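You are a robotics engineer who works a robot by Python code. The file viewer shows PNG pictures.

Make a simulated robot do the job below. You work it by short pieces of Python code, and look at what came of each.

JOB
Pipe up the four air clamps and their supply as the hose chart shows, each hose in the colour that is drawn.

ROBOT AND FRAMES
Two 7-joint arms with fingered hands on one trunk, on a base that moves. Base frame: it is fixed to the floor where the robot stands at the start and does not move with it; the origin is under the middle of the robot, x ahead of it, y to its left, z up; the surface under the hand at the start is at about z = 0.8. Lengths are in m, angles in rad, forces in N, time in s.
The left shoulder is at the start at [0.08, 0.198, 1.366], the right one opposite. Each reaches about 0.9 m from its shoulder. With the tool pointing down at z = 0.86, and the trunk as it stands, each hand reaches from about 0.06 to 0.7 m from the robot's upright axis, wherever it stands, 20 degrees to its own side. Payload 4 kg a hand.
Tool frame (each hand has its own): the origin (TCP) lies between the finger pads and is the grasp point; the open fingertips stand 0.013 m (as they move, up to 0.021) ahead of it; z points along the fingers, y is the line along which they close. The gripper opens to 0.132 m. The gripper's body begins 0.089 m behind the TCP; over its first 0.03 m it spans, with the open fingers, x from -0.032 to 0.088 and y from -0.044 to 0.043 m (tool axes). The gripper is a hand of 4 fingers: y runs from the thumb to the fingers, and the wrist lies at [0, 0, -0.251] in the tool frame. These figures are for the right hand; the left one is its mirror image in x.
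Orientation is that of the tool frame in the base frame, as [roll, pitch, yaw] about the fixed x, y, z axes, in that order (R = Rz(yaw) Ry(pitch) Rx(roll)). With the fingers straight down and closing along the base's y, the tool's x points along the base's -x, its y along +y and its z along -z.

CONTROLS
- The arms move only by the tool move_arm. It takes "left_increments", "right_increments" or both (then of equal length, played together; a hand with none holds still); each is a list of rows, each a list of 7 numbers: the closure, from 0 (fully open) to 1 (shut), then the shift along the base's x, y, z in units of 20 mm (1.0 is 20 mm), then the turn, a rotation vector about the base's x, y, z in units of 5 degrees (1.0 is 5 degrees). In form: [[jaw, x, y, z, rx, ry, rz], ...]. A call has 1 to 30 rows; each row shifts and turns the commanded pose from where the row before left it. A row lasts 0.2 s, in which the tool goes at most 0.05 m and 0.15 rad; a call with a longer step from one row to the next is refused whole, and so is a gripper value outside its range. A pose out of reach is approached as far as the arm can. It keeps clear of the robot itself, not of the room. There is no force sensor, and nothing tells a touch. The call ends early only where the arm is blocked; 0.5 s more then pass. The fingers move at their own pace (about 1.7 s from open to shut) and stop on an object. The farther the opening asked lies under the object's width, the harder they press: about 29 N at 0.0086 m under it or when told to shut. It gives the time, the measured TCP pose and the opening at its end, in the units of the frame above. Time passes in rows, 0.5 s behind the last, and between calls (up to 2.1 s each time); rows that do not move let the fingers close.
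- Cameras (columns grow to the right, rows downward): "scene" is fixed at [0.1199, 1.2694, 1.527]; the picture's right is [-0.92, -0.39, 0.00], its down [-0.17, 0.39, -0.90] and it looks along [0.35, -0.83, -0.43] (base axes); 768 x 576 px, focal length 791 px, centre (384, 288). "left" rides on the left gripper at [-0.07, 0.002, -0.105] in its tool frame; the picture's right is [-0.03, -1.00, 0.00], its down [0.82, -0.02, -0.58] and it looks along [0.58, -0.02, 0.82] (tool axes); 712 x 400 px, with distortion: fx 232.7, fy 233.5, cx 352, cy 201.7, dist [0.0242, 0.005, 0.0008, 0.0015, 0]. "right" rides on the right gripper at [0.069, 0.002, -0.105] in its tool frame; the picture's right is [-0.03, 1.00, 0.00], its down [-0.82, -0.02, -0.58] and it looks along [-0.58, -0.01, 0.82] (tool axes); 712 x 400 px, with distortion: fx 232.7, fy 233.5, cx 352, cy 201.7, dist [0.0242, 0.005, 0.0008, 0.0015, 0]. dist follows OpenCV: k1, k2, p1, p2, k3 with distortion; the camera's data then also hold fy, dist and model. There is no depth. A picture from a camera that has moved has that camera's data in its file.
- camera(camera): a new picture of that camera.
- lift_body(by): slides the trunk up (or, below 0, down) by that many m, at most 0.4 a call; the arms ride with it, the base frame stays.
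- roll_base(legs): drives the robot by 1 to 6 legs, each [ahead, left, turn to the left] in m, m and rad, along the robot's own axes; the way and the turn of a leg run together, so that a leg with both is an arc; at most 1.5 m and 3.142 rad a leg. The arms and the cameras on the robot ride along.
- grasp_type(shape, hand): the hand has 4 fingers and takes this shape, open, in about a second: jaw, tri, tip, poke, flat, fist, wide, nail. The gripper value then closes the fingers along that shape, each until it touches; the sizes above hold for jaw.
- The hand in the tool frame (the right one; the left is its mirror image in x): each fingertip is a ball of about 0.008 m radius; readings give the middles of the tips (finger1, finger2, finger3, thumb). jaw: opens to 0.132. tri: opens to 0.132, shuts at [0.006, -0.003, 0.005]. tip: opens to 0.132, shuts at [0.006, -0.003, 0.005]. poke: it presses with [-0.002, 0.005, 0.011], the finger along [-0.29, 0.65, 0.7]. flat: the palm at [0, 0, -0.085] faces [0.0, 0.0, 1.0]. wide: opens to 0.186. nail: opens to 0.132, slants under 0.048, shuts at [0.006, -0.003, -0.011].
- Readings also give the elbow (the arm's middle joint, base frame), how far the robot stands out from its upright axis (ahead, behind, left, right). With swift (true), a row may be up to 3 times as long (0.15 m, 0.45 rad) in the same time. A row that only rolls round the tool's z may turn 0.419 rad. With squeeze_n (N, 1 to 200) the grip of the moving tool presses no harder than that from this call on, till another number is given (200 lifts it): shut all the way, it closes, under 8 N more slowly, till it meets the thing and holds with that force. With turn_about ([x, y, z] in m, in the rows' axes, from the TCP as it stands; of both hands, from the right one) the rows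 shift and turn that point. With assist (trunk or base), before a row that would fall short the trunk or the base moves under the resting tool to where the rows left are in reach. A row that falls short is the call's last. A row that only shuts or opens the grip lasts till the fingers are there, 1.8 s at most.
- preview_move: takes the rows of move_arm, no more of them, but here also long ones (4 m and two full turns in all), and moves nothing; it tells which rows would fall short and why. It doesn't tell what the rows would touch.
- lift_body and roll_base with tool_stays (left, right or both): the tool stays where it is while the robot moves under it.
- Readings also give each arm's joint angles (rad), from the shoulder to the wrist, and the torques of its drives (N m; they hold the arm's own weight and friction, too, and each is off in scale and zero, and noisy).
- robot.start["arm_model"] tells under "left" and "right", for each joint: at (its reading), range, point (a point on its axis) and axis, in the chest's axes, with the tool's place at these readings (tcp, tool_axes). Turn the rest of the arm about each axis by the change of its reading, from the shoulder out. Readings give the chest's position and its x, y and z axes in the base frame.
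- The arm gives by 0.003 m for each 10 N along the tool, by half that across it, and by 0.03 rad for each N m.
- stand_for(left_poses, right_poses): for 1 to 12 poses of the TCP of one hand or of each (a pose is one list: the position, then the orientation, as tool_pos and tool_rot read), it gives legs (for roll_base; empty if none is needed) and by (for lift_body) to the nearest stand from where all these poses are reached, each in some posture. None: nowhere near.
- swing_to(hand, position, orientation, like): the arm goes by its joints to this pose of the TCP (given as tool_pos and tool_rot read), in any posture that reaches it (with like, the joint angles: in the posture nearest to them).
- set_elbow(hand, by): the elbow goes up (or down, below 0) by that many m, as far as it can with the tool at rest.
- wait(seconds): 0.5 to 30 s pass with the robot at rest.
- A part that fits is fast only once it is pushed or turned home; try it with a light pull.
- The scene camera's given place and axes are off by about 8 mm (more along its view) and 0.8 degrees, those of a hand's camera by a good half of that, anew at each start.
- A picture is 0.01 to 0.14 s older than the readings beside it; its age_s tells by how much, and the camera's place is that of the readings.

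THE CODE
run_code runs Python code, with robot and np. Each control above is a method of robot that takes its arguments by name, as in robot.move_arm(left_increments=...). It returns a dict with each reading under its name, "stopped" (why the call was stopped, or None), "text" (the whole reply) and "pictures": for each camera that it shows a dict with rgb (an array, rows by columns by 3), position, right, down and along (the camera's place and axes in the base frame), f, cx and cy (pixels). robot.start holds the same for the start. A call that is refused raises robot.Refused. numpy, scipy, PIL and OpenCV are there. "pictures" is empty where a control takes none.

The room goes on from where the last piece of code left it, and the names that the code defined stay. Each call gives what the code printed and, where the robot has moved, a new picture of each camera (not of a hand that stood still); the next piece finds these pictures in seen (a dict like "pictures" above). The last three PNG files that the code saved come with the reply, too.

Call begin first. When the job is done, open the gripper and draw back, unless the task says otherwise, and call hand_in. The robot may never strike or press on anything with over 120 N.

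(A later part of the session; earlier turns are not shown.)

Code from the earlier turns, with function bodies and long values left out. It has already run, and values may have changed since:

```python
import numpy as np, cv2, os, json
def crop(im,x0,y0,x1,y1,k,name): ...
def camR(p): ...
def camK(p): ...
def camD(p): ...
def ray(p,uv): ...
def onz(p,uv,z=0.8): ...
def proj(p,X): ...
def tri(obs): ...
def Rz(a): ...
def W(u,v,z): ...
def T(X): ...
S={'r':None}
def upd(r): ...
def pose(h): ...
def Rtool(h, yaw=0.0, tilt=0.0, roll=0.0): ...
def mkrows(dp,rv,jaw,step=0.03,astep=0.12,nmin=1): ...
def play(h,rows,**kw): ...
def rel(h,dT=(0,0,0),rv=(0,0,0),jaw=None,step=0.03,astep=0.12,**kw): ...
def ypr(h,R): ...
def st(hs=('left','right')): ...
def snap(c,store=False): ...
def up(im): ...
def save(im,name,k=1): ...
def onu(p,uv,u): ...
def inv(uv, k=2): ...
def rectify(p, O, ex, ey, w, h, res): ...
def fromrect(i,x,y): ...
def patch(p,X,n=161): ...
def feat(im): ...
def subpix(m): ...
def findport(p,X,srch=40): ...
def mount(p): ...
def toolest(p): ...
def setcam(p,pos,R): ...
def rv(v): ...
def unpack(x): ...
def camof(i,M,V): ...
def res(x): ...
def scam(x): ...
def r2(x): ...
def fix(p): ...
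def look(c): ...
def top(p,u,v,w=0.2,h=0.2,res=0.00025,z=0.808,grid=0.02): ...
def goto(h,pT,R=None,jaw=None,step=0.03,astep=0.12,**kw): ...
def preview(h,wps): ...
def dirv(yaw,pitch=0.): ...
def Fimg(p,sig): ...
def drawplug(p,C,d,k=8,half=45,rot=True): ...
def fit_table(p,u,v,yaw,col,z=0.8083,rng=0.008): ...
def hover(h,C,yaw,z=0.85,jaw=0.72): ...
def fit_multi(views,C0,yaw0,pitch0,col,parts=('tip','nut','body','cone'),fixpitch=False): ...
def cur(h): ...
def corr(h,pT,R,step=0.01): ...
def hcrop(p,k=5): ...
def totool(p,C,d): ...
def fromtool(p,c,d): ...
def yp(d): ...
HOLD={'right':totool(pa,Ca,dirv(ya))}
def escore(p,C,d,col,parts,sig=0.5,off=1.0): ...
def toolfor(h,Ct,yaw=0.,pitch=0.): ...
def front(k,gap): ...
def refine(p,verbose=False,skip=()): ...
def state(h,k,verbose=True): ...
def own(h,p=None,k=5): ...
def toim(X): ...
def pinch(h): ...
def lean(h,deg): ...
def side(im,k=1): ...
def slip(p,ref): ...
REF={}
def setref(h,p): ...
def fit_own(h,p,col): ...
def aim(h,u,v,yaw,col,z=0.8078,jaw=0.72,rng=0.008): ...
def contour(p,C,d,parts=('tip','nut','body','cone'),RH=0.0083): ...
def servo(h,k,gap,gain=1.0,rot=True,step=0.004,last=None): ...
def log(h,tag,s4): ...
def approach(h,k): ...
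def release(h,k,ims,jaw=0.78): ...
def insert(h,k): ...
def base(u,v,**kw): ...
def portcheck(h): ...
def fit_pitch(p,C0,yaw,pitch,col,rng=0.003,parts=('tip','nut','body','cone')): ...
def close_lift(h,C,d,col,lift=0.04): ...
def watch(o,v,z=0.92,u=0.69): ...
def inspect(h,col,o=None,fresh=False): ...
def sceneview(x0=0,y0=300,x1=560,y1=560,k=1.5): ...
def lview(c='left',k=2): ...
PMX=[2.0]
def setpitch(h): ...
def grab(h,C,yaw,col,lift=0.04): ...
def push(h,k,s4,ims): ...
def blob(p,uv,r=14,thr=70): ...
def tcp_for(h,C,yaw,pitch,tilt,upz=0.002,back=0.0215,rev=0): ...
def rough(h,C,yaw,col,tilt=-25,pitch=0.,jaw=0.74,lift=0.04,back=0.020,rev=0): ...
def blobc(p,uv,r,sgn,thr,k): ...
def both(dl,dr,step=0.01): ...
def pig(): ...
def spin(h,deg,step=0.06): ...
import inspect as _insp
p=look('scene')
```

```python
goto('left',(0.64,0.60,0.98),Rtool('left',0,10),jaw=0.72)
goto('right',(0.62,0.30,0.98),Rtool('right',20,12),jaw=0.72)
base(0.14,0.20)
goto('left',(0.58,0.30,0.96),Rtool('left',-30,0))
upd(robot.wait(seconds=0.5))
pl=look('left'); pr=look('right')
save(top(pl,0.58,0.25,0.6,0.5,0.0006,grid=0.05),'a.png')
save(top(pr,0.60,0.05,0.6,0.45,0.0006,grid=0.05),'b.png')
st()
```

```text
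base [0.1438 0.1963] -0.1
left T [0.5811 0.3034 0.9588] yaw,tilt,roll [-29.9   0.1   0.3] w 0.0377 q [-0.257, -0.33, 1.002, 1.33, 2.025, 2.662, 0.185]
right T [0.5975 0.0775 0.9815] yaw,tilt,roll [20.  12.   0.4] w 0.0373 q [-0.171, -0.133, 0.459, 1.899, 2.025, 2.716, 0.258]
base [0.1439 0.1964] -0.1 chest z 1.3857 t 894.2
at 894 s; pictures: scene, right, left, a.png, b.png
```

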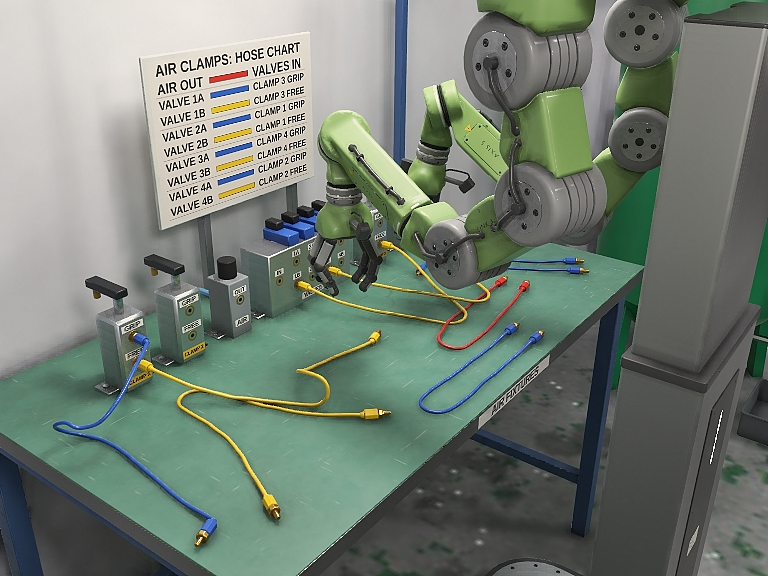

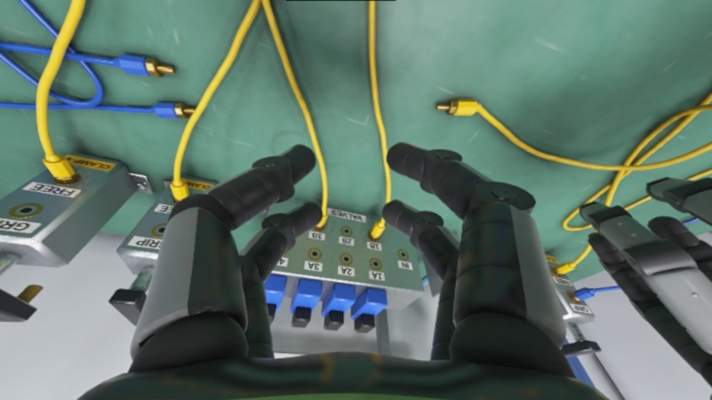

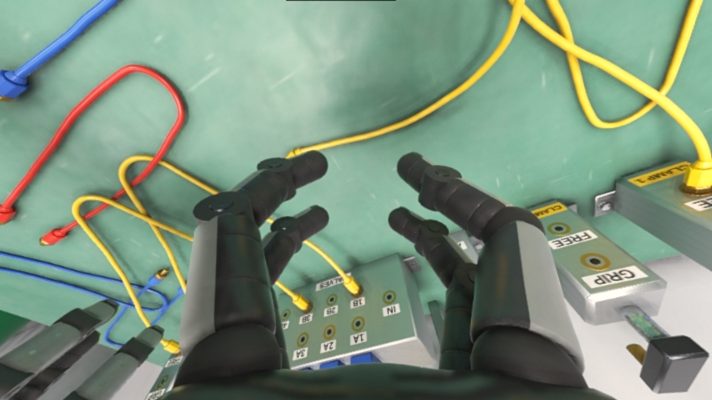

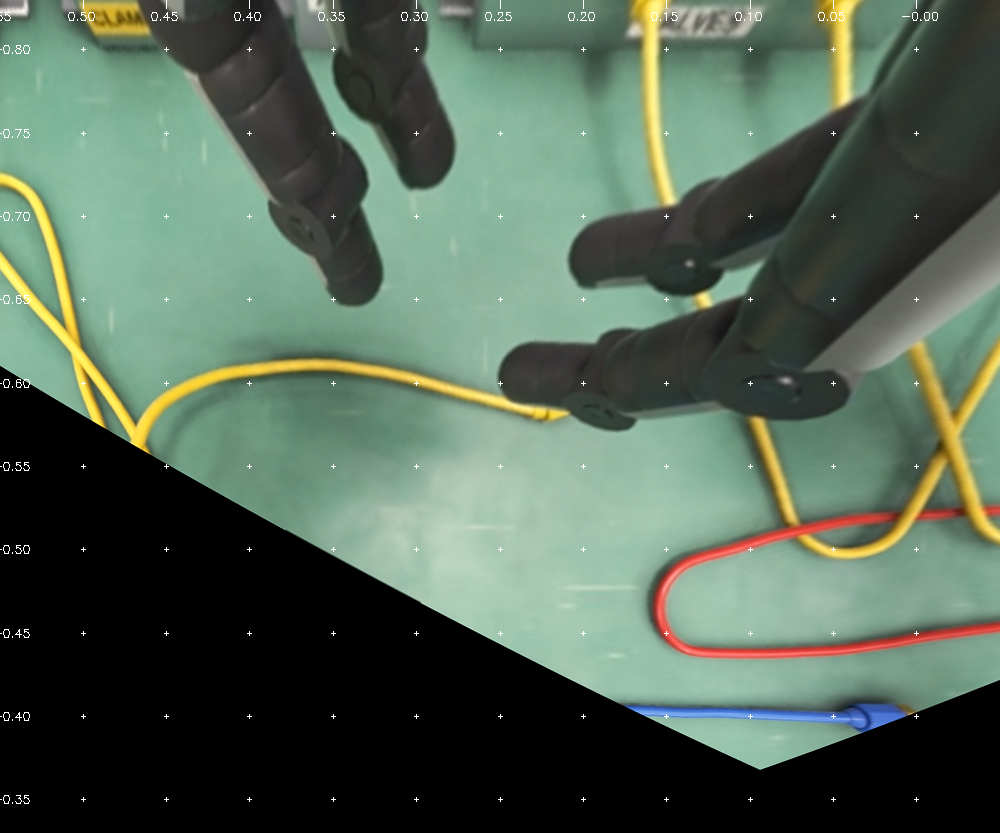

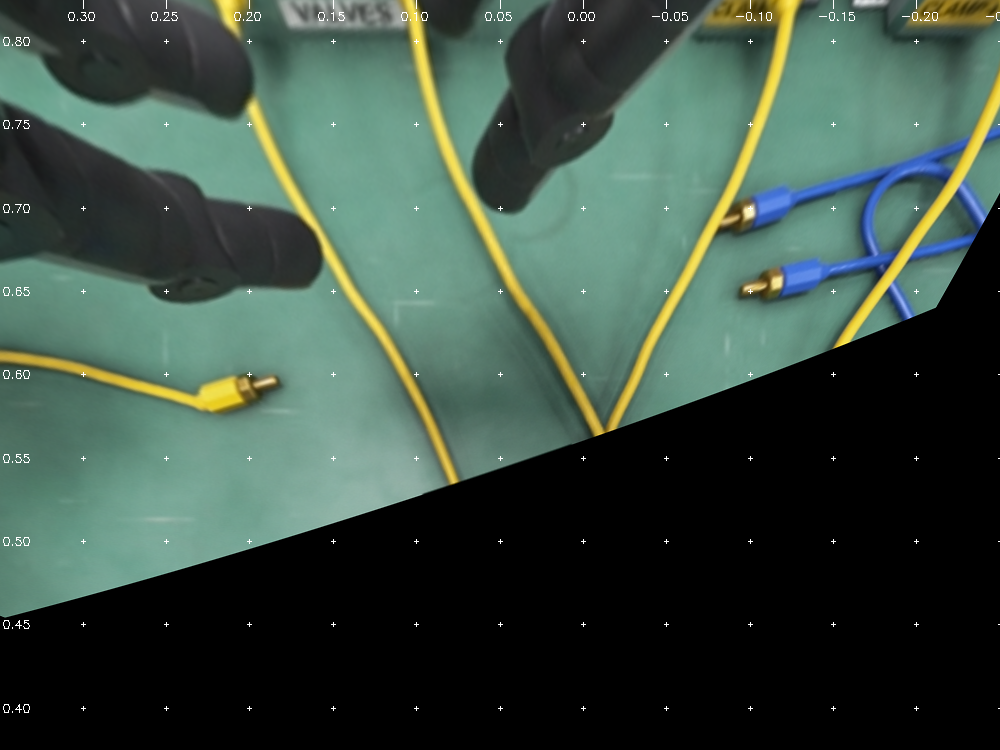

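```python
goto('right',(0.62,-0.08,0.97),Rtool('right',30,10),jaw=0.3)
goto('left',(0.585,0.24,0.93),Rtool('left',-78,0))
C,yw,s_,im1=aim('left',0.591,0.194,-78,'y',jaw=0.72)
save(im1,'a.png'); st()
```

```text
fit [0.5945 0.1946 0.8078] -73.1 0.58
fit [0.594  0.1952 0.8078] -73.0 0.5
left T [0.5821 0.2323 0.8393] yaw,tilt,roll [-73.3  -0.3   0.4] w 0.0377 q [-0.433, -0.162, 0.681, 1.216, 2.388, 2.149, -0.024]
right T [ 0.6207 -0.0803  0.9685] yaw,tilt,roll [30.2 10.1 -0.1] w 0.0897 q [0.283, -0.063, 0.56, 1.681, 2.04, 2.805, -0.407]
base [0.1439 0.1964] -0.1 chest z 1.3709 t 900.6
at 901 s; pictures: scene, right, left, a.png
```

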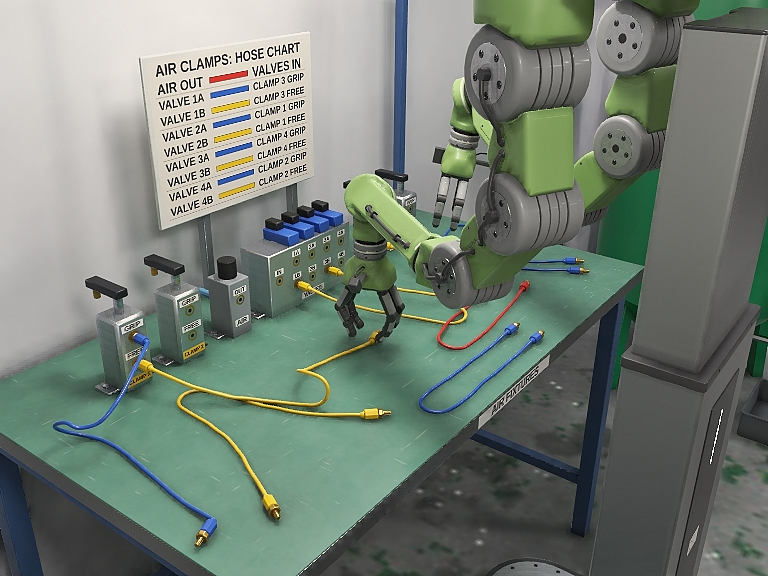

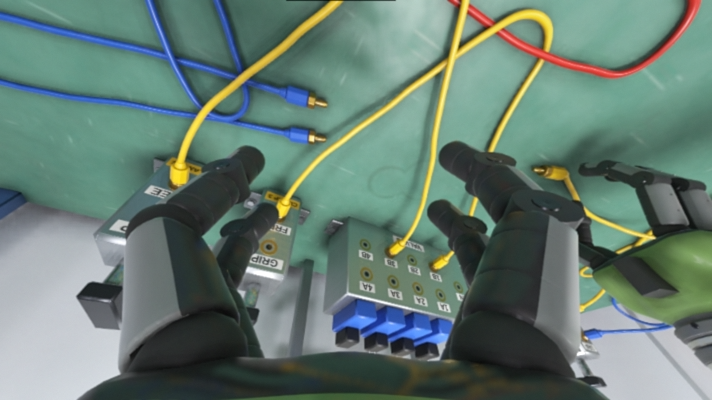

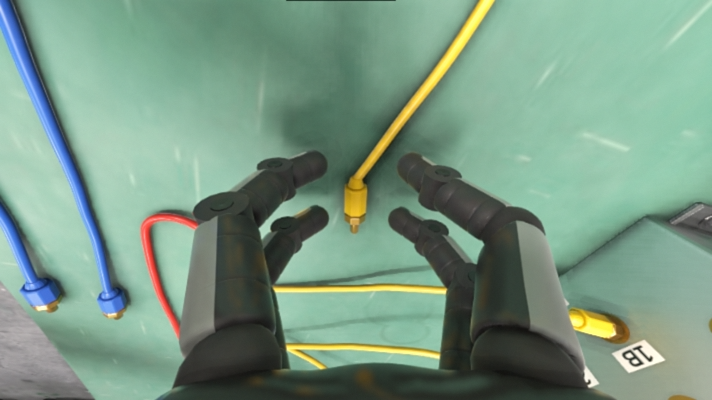

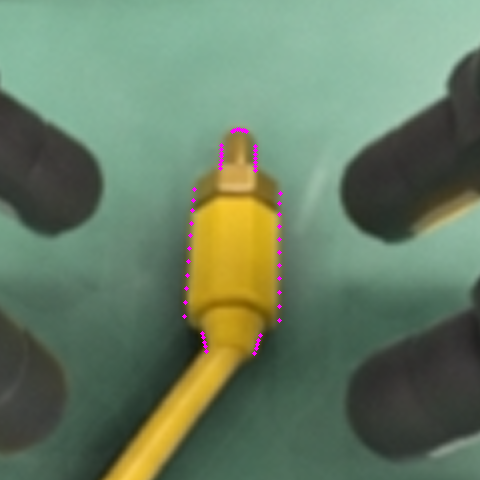

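```python
rel('left',jaw=0.66)
im2=grab('left',C,yw,'y')
save(im2,'a.png'); st('left')
```

```text
grasp at [0.5839 0.2325 0.8148] want [0.5821 0.234 ]
hold (array([ 0.039 , -0.0032,  0.0048]), array([ 0.9932, -0.1139, -0.0219])) 0.38 [[-0.0184, 0.0059, 0.002], [0.0178, 0.0128, 0.0042], [0.018, -0.0124, 0.0027], [-0.0188, -0.0077, 0.0026]]
left T [0.582  0.2341 0.8534] yaw,tilt,roll [-73.2   0.1  -0.1] w 0.013 q [-0.424, -0.173, 0.716, 1.227, 2.361, 2.208, -0.065]
base [0.1439 0.1964] -0.1 chest z 1.3709 t 907.2
at 907 s; pictures: scene, left, a.png
```

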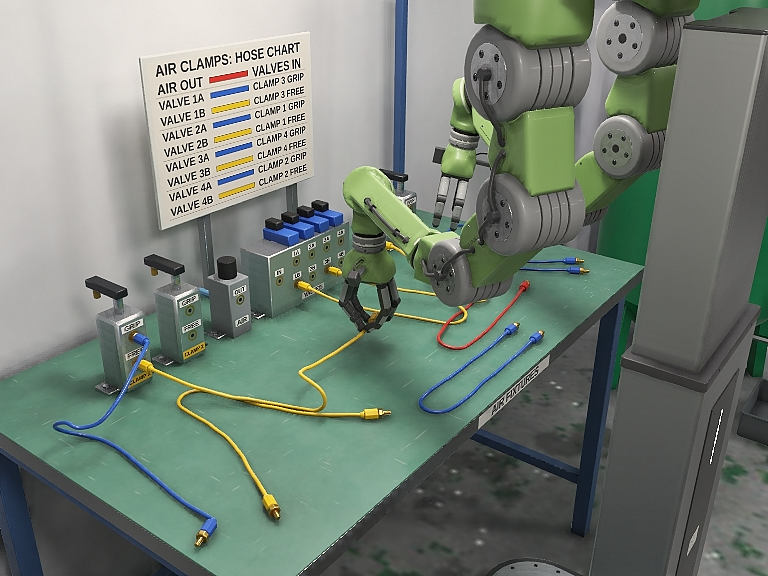

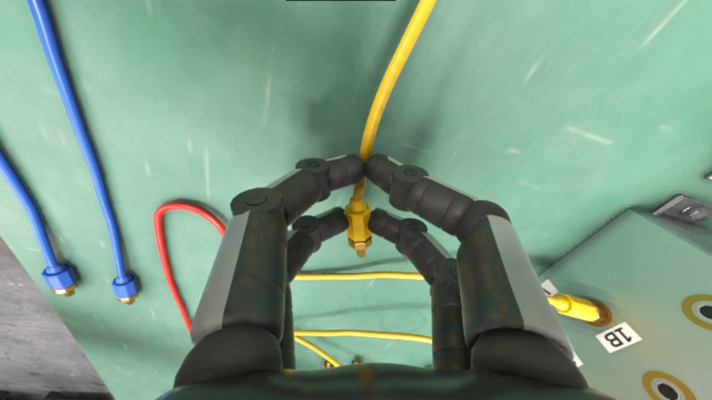

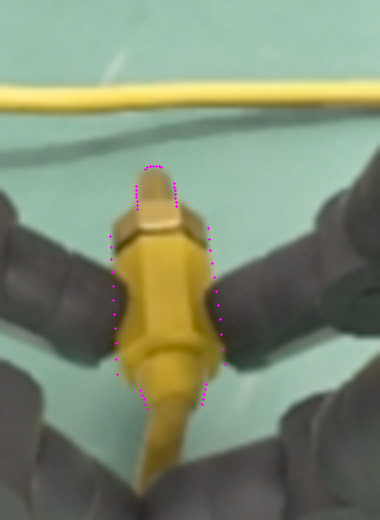

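```python
goto('left',(0.60,0.22,0.92),Rtool('left',-60,0),step=0.02)
goto('left',(0.66,0.14,0.92),Rtool('left',0,0),step=0.02)
base(0.167,0.15,tool_stays='both')
watch('right',0.14,z=0.92,u=0.69)
save(inspect('left','y'),'a.png'); st()
```

```text
base [0.1655 0.1488] 0.3
inspect: tip change mm [-0.5 -0.3 -0.1] yaw,pitch [6.8 1.3] -> 6.1 -0.6 score 0.39 slip [0.25 0.05 0.79]
hold (array([ 0.0384, -0.003 ,  0.0045]), array([ 0.9947, -0.1021,  0.011 ]))
left T [0.6611 0.1369 0.9208] yaw,tilt,roll [0.3 0.1 0.1] w 0.013 q [-0.473, 0.162, 0.565, 1.192, 2.175, 2.477, 1.08]
right T [0.6884 0.0006 0.9216] yaw,tilt,roll [90.2 14.8 -0.1] w 0.0897 q [0.04, 0.159, 0.389, 1.424, 2.382, 2.571, -0.97]
base [0.1654 0.149 ] 0.3 chest z 1.3702 t 916.6
at 917 s; pictures: scene, right, left, a.png
```

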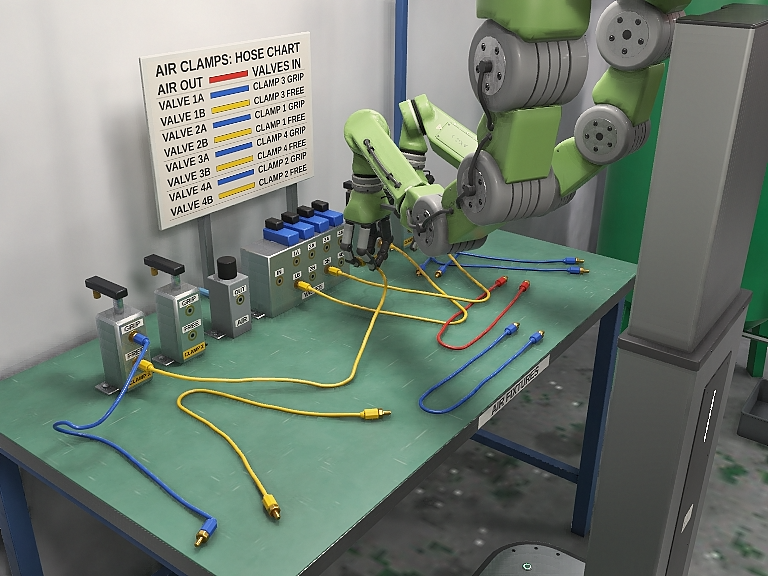

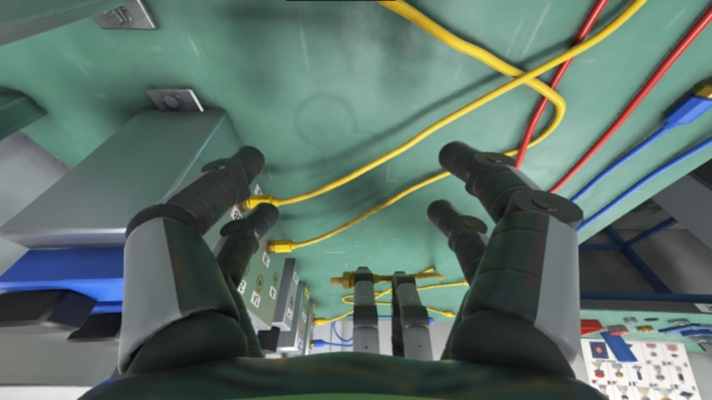

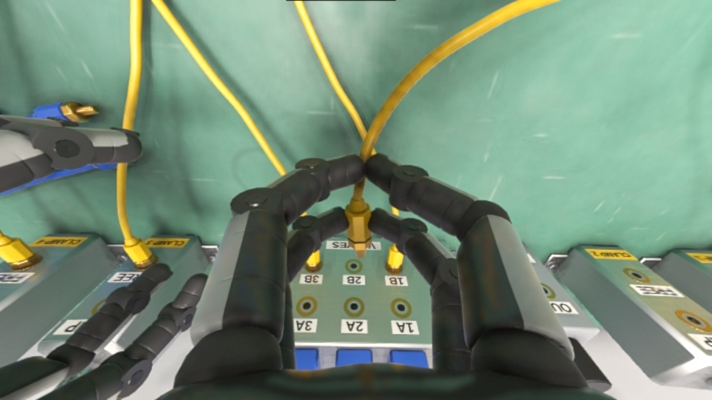

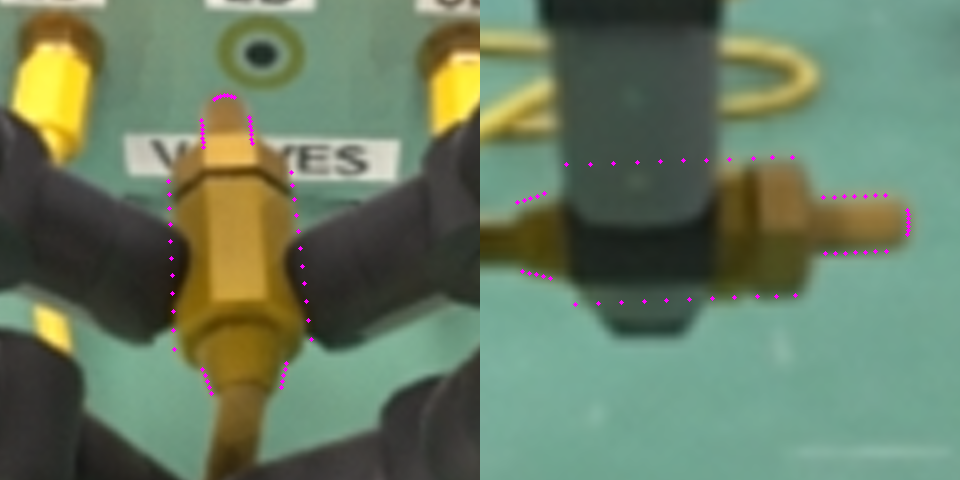

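```python
def insert(h,k,jaw=0.81):
    ims=[]; s4=approach(h,k); ok=False
    if s4:
        ok=push(h,k,s4,ims)
        if ok: release(h,k,ims,jaw=jaw)
    else: ims.append(own(h,None,3))
    save(np.hstack(ims),'a.png'); return ok
rel('right',(-0.03,-0.06,0.02))
PMX[0]=3.0
print(insert('left','2B')); st()
```

```text
20     tip [-20.2  -0.2   0.2] yp [-0.1  0.3] slip [-0.34 -0.94  0.55] tq 15.08 -0.15
0.012  tip [-10.7   1.2   0. ] yp [-0.1  0.3] slip [-0.36 -0.68  0.54] tq 15.3 -0.17
0.006  tip [-6.   0.2  0. ] yp [-0.1  0.3] slip [-0.7  -1.33  0.48] tq 15.33 -0.28
0.0025 tip [-2.8  0.2 -0. ] yp [-0.   0.2] slip [-1.23 -1.49  0.44] tq 15.36 -0.08
plug moved in hand
False
left T [0.751  0.1403 0.8542] yaw,tilt,roll [-5.9  0.9  0.3] w 0.013 q [-0.394, 0.611, 0.122, 0.862, 2.513, 1.92, 1.239]
right T [ 0.6581 -0.0603  0.9393] yaw,tilt,roll [90.  14.9 -0.2] w 0.0897 q [0.192, -0.009, 0.616, 1.398, 2.224, 2.763, -1.269]
base [0.1654 0.149 ] 0.3 chest z 1.3746 t 924.4
at 924 s; pictures: scene, right, left, a.png
```

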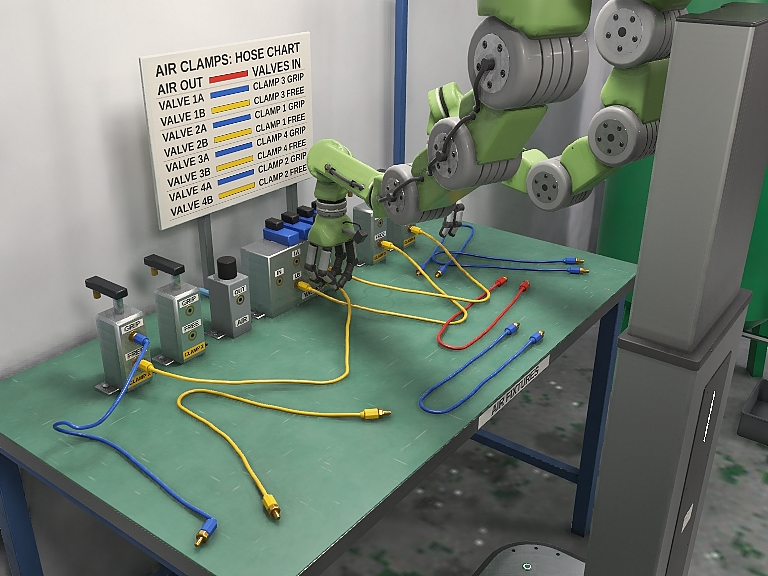

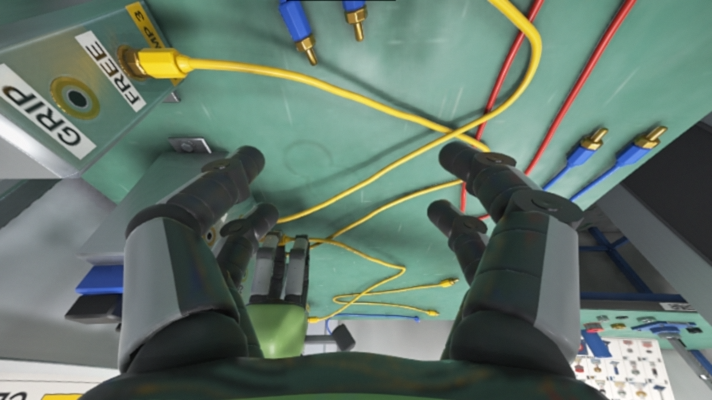

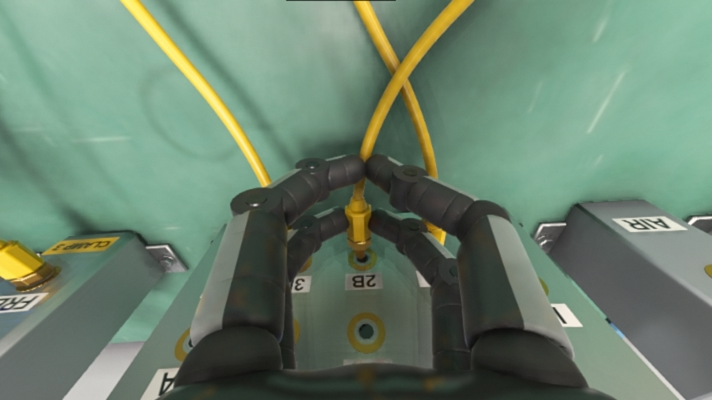

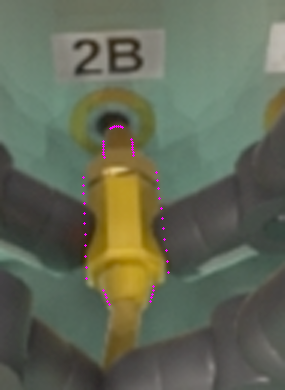

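```python
p=look('left')
def crop(p,k=10): 
    im=cv2.resize(p['rgb'][185:275,330:390],None,fx=k,fy=k,interpolation=cv2.INTER_CUBIC)[::-1,::-1].copy()
    for x in range(0,im.shape[1],50): cv2.line(im,(x,0),(x,im.shape[0]),(255,255,255),1) if x in (250,400) else None
    for y in (300,450,600): cv2.line(im,(0,y),(im.shape[1],y),(255,255,255),1)
    return im
save(np.hstack([crop(REF['left']),crop(p)]),'a.png')
print(fit_own('left',p,'y'),HOLD['left'])
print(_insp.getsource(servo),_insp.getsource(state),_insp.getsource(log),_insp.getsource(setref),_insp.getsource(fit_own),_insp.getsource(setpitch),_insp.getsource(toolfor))
```

```text
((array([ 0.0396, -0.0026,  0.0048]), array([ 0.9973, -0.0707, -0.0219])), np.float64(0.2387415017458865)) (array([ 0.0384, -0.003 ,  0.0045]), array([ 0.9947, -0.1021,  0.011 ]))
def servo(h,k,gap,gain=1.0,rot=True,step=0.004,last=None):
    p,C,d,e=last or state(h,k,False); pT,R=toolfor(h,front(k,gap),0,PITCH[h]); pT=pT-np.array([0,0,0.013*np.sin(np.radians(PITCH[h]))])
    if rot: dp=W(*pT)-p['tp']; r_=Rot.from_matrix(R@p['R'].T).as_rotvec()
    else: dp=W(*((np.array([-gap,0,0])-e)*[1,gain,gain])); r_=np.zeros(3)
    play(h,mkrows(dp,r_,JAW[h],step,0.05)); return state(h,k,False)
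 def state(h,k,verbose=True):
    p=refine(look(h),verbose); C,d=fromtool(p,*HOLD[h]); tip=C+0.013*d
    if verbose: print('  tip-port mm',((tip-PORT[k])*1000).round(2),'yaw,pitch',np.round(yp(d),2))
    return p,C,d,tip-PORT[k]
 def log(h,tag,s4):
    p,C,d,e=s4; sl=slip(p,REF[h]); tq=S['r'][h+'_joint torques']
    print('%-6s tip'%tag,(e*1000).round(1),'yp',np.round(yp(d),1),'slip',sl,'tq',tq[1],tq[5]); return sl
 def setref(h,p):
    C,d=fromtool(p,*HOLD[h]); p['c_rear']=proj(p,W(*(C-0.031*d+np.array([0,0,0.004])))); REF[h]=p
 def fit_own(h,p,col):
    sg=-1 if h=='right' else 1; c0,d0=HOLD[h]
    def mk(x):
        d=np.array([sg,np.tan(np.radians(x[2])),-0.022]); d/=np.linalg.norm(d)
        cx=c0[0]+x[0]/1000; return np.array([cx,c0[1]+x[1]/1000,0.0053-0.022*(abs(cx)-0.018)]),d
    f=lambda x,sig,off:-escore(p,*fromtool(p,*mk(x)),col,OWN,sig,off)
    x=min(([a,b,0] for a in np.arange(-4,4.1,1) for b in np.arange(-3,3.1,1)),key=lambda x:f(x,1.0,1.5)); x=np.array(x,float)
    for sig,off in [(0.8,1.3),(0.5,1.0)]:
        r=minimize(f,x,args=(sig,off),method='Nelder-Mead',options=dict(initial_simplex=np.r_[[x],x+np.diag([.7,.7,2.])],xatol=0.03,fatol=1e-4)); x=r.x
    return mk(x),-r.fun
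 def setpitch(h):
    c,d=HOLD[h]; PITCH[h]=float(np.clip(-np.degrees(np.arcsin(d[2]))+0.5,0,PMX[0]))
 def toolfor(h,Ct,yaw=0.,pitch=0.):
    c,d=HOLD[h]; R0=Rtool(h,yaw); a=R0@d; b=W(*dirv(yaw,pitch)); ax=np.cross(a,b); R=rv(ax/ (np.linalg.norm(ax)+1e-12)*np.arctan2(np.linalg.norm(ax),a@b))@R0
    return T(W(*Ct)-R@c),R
at 924 s; pictures: a.png
```

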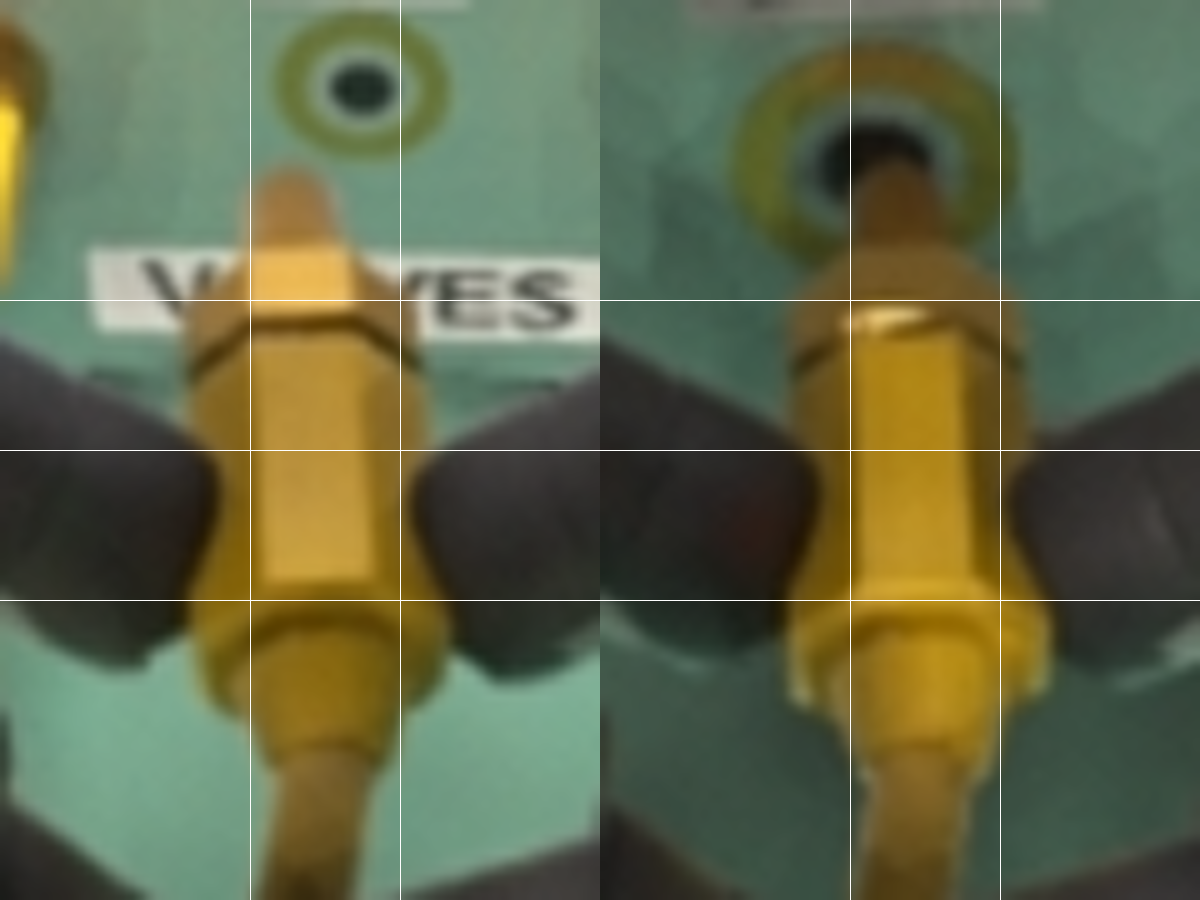

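```python
h='left'
d_=np.array([0.9963,-0.088,0.011]); HOLD[h]=(np.array([0.0384,-0.0026,0.0045]),d_/np.linalg.norm(d_))
p=refine(look(h),True); setref(h,p)
s4=servo(h,'2B',0.002,0.8,False); log(h,'2',s4)
def finish(h,k,s4,jaw=0.81):
    ims=[]; ok=push(h,k,s4,ims)
    if ok: release(h,k,ims,jaw=jaw)
    save(np.hstack(ims),'a.png'); return ok
save(crop(s4[0]),'b.png')
print(finish(h,'2B',s4))
```

```text
no ports
2      tip [-2.5 -0.3  0. ] yp [-0.8  0.3] slip [0.06 0.14 0.99] tq 15.97 -0.33
c2:1.1(-1.1,0.4)s-0.1 t16 | c6:3.8(1.3,-1.0)s-0.2 t18 | c10:7.0(0.2,-0.4)s-0.5 t18 | c13:7.8(0.5,0.3)s-0.6 t20 | c16:8.8(0.2,-1.7)s-0.9 t22 | c18:9.8(-1.0,-1.0)s-0.9 t24 | c20:13.8(-0.7,-0.5)s-0.5 t22 | c22:14.0(-0.0,-0.1)s-0.6 t24 | pull:12.9(-0.8,0.4)s0.6 t14
depth 13.5 OK
True
at 937 s; pictures: scene, left, b.png, a.png
```

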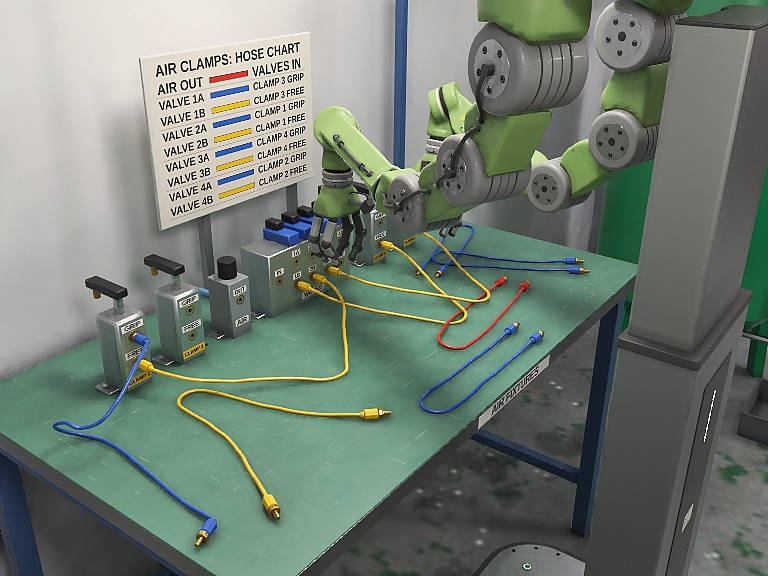

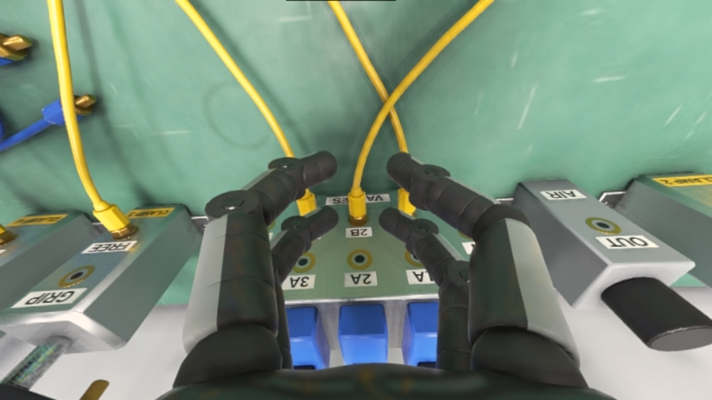

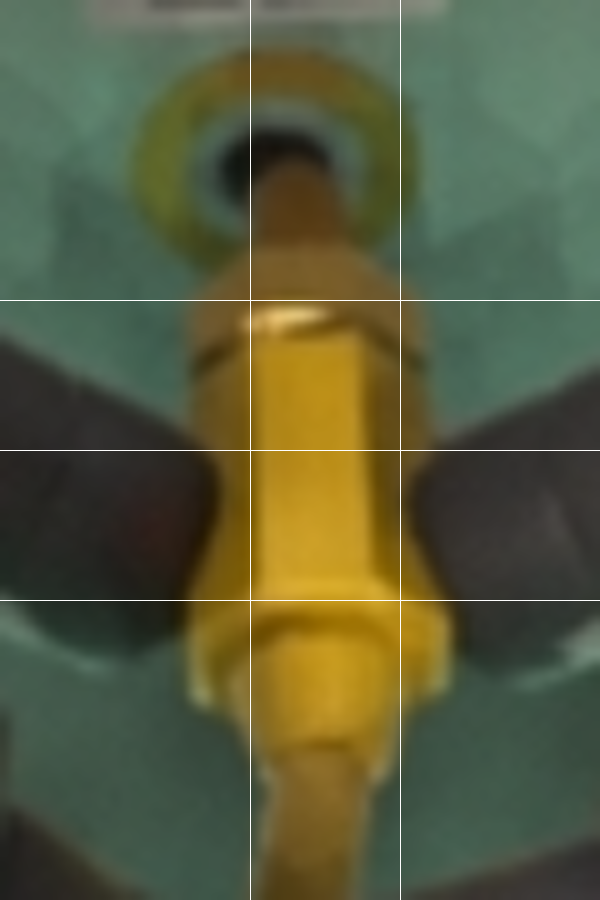

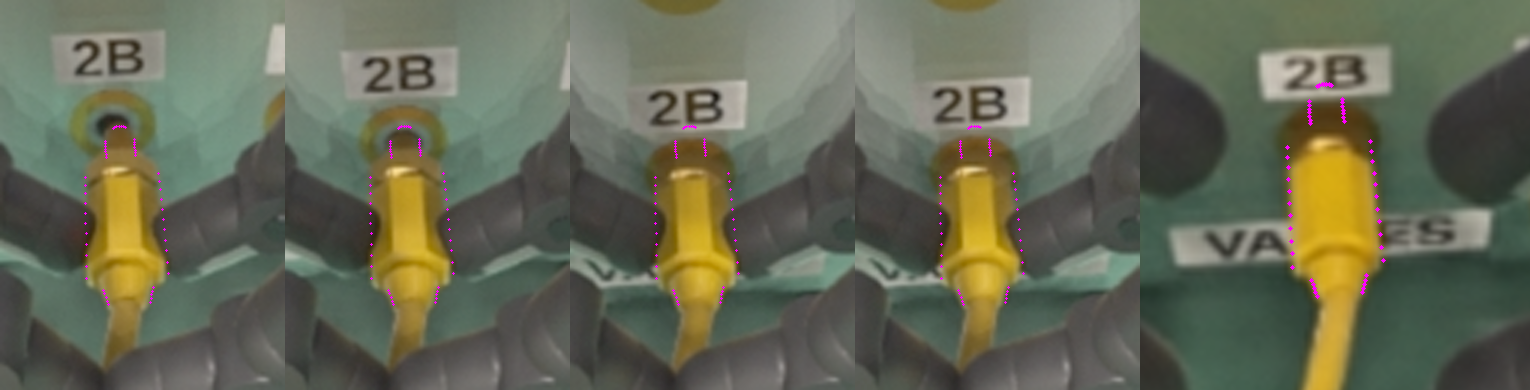

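```python
goto('left',(0.66,0.22,0.95),Rtool('left',-20,0),jaw=0.72)
goto('right',(0.64,-0.06,0.97),Rtool('right',30,10))
base(0.02,0.25)
preview('left',[((0.47,0.43,0.92),Rtool('left',-80,0)),((0.456,0.428,0.88),Rtool('left',-140,0)),((0.456,0.428,0.815),Rtool('left',-140,0))])
save(top(look('scene'),0.55,0.5,0.6,0.5,0.0006,grid=0.05),'a.png'); st()
```

```text
base [0.0194 0.2527] 0.3
7 every row is in reach
left fingertips at the last pose, as now bent (base frame): [[0.557, 0.329, 0.81], [0.524, 0.314, 0.81], [0.546, 0.267, 0.81], [0.58, 0.281, 0.81]]
left T [0.5151 0.3225 0.9486] yaw,tilt,roll [-19.6   0.2  -0.2] w 0.0368 q [-0.304, 0.037, 0.66, 1.3, 2.035, 2.651, 0.422]
right T [0.4981 0.0449 0.9726] yaw,tilt,roll [30.2  9.9 -0.1] w 0.0897 q [0.098, -0.157, 0.642, 1.662, 2.131, 2.669, -0.115]
base [0.0194 0.2527] 0.3 chest z 1.3813 t 942.6
at 943 s; pictures: scene, right, left, a.png
```

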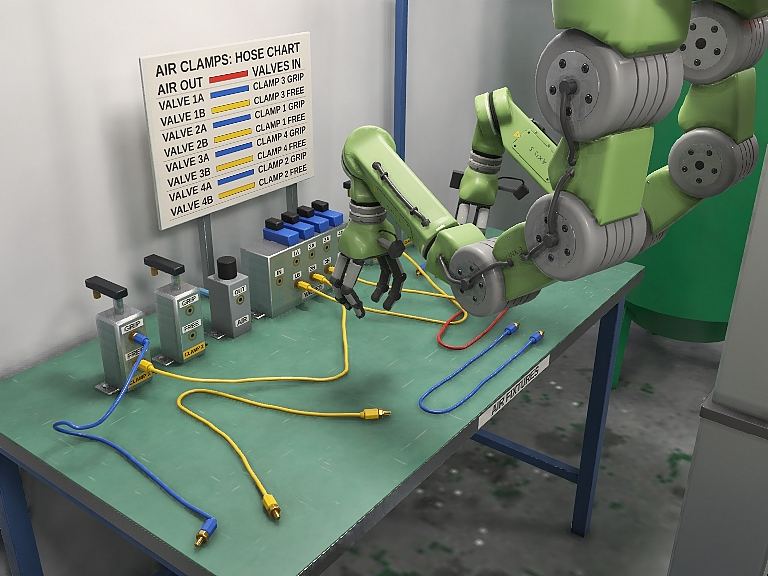

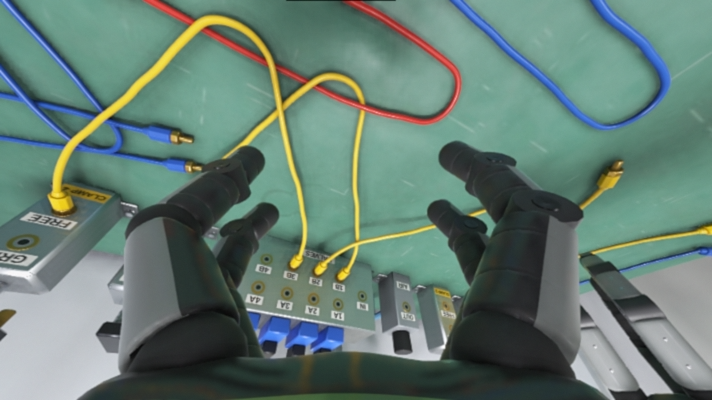

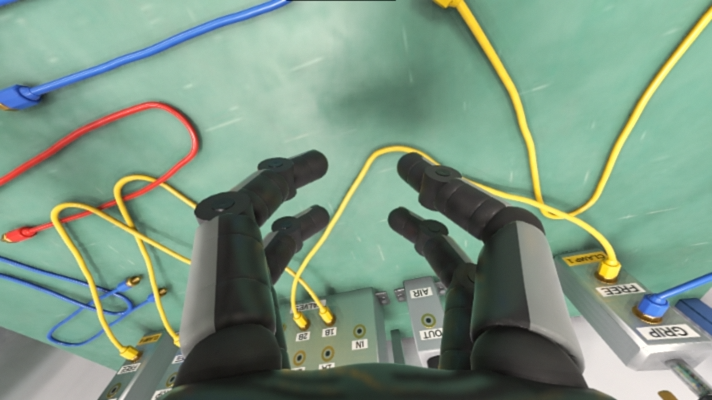

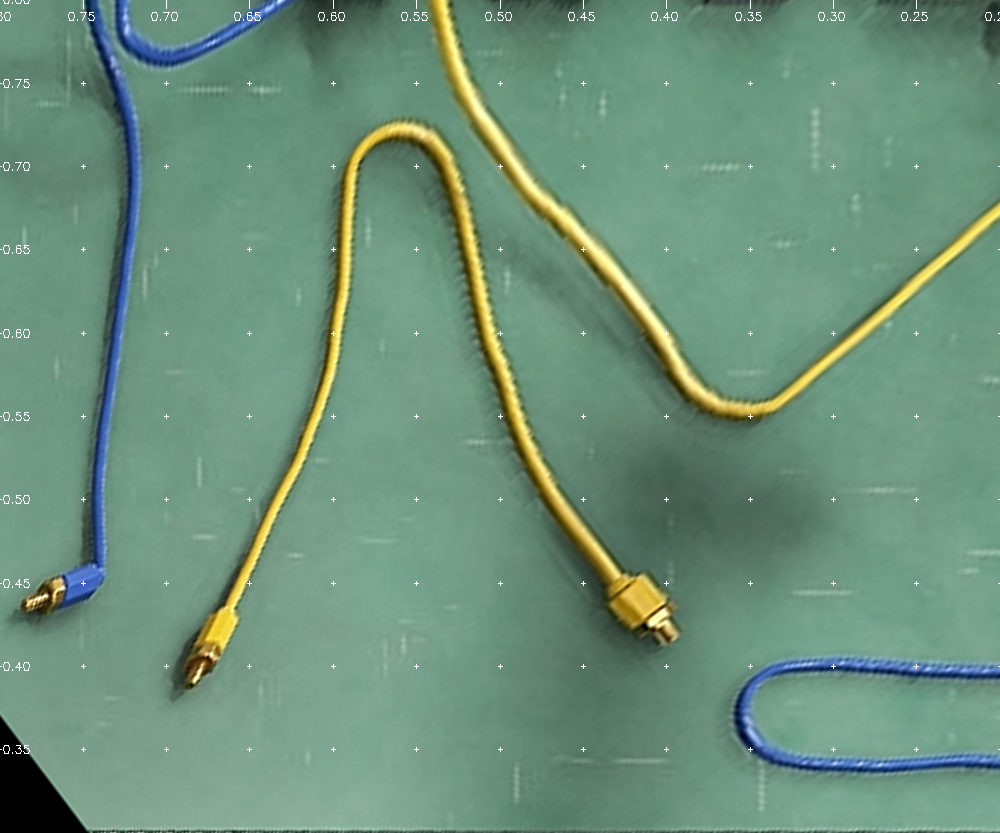

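```python
h='left'
goto(h,(0.47,0.43,0.92),Rtool(h,-80,0)); goto(h,(0.456,0.43,0.89),Rtool(h,-142,0))
C,yw,s_,im1=aim(h,0.425,0.405,-142,'y',jaw=0.72)
save(im1,'b.png'); assert s_>0.3
im2=grab(h,C,yw,'y'); save(im2,'a.png'); st(h)
```

```text
fit [0.4249 0.4026 0.8078] -134.4 0.55
fit [0.4243 0.4025 0.8078] -134.3 0.57
grasp at [0.4506 0.4326 0.8142] want [0.4526 0.4315]
hold (array([ 0.0411, -0.0018,  0.0048]), array([ 0.9997, -0.012 , -0.022 ])) 0.49 [[-0.0175, 0.0089, 0.0054], [0.0179, 0.0128, 0.0046], [0.0179, -0.0127, 0.0048], [-0.0191, -0.0085, 0.0061]]
left T [0.4535 0.4325 0.8529] yaw,tilt,roll [-134.2   -0.4    0.1] w 0.0019 q [-0.061, -0.396, 0.86, 1.3, 2.367, 2.192, -1.487]
base [0.0195 0.2526] 0.3 chest z 1.3697 t 955.8
at 956 s; pictures: scene, left, b.png, a.png
```

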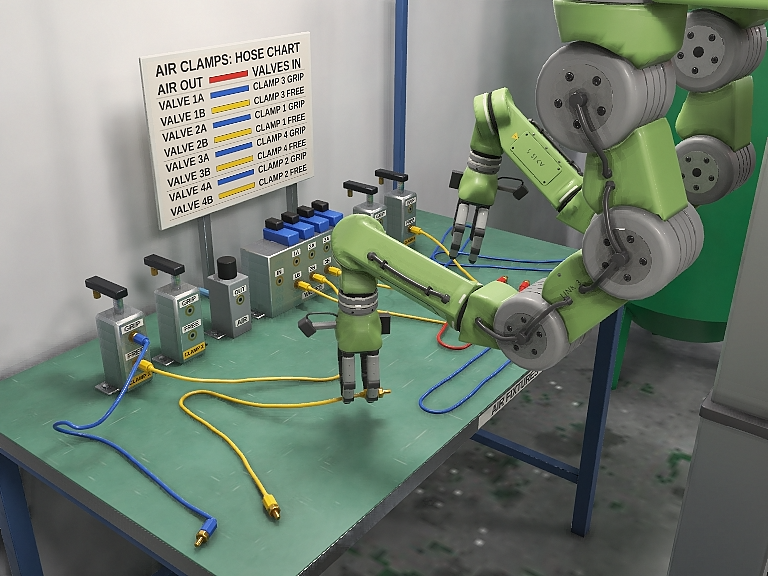

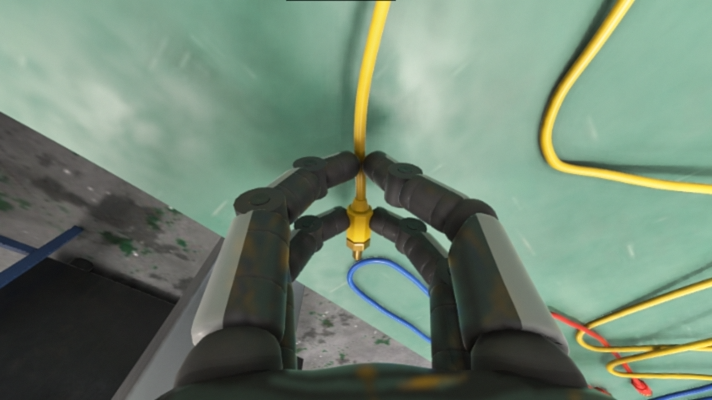

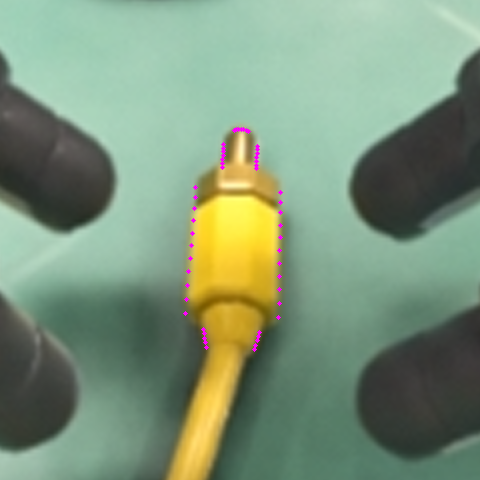

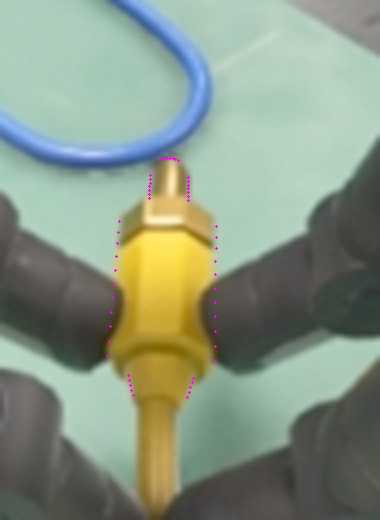

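```python
goto('right',(0.50,-0.14,0.97),Rtool('right',30,10))
goto(h,(0.44,0.38,0.89),Rtool(h,-110,0),step=0.02)
base(0.02,0.08)
st(h)
goto(h,(0.45,0.12,0.90),Rtool(h,-70,0),step=0.02)
save(sceneview(),'a.png')
```

```text
base [0.0237 0.0841] 0.5
left T [0.4384 0.2126 0.8897] yaw,tilt,roll [-110.1   -0.1    0.1] w 0.0019 q [-0.211, -0.37, 0.805, 1.45, 2.234, 2.402, -1.059]
base [0.0237 0.0841] 0.5 chest z 1.3762 t 961.4
at 964 s; pictures: scene, right, left, a.png
```

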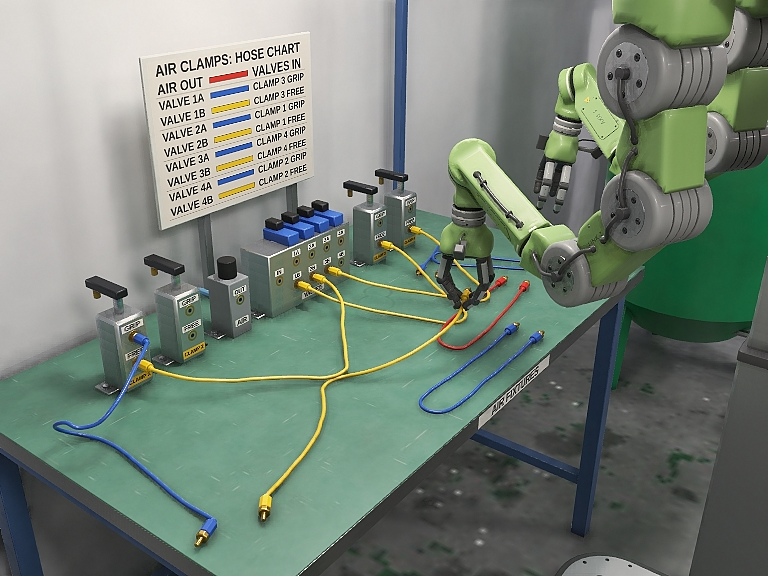

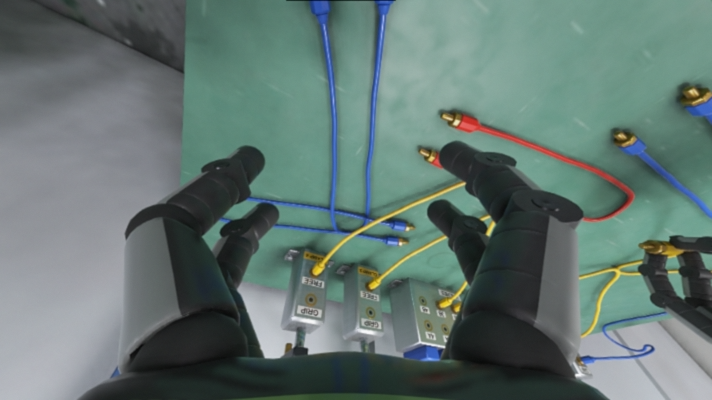

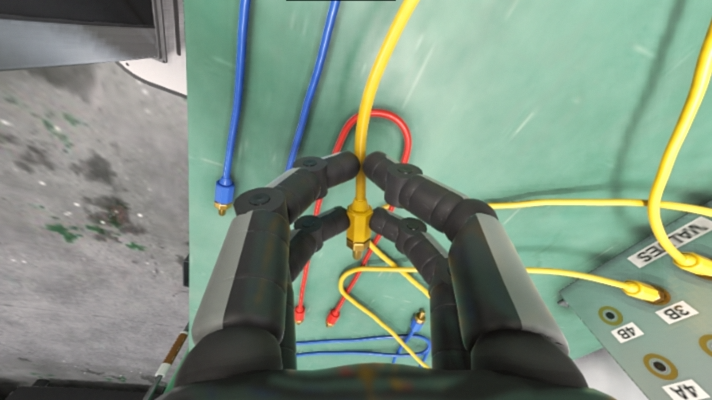

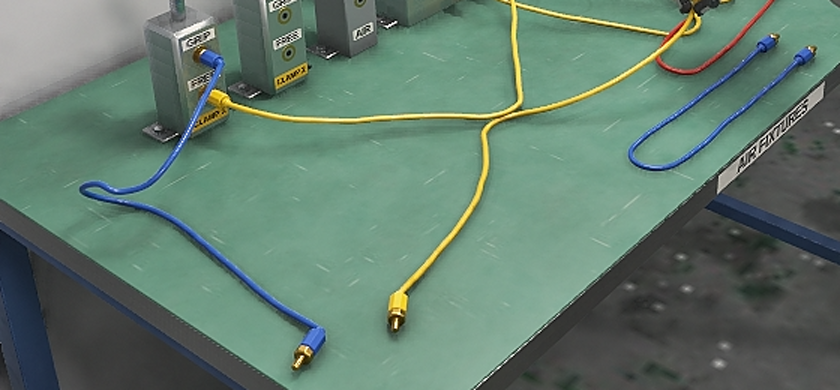

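```python
goto(h,(0.48,0.02,0.94),Rtool(h,-45,0),step=0.02)
goto('right',(0.50,-0.20,0.98),Rtool('right',30,10))
base(0.167,0.03)
goto(h,(0.66,0.046,0.925),Rtool(h,0,0),step=0.02)
watch('right',0.046,z=0.925,u=0.69)
save(inspect(h,'y'),'a.png'); st()
```

```text
base [0.1637 0.0319] 0.3
inspect: tip change mm [-1.6  0.2  0.9] yaw,pitch [0.6 1.4] -> 0.7 0.6 score 0.36 slip [0.1  0.06 0.92]
hold (array([ 0.0394, -0.002 ,  0.0037]), array([ 0.9999, -0.014 , -0.0078]))
left T [0.6562 0.0478 0.926 ] yaw,tilt,roll [-0.1  0.1  0.1] w 0.0019 q [-0.424, 0.225, 0.349, 1.429, 2.018, 2.665, 0.866]
right T [ 0.6883 -0.0952  0.9229] yaw,tilt,roll [90.1 15.2 -0.1] w 0.0897 q [-0.005, 0.042, 0.663, 1.216, 2.475, 2.449, -0.843]
base [0.1632 0.032 ] 0.3 chest z 1.3681 t 976.6
at 977 s; pictures: scene, right, left, a.png
```

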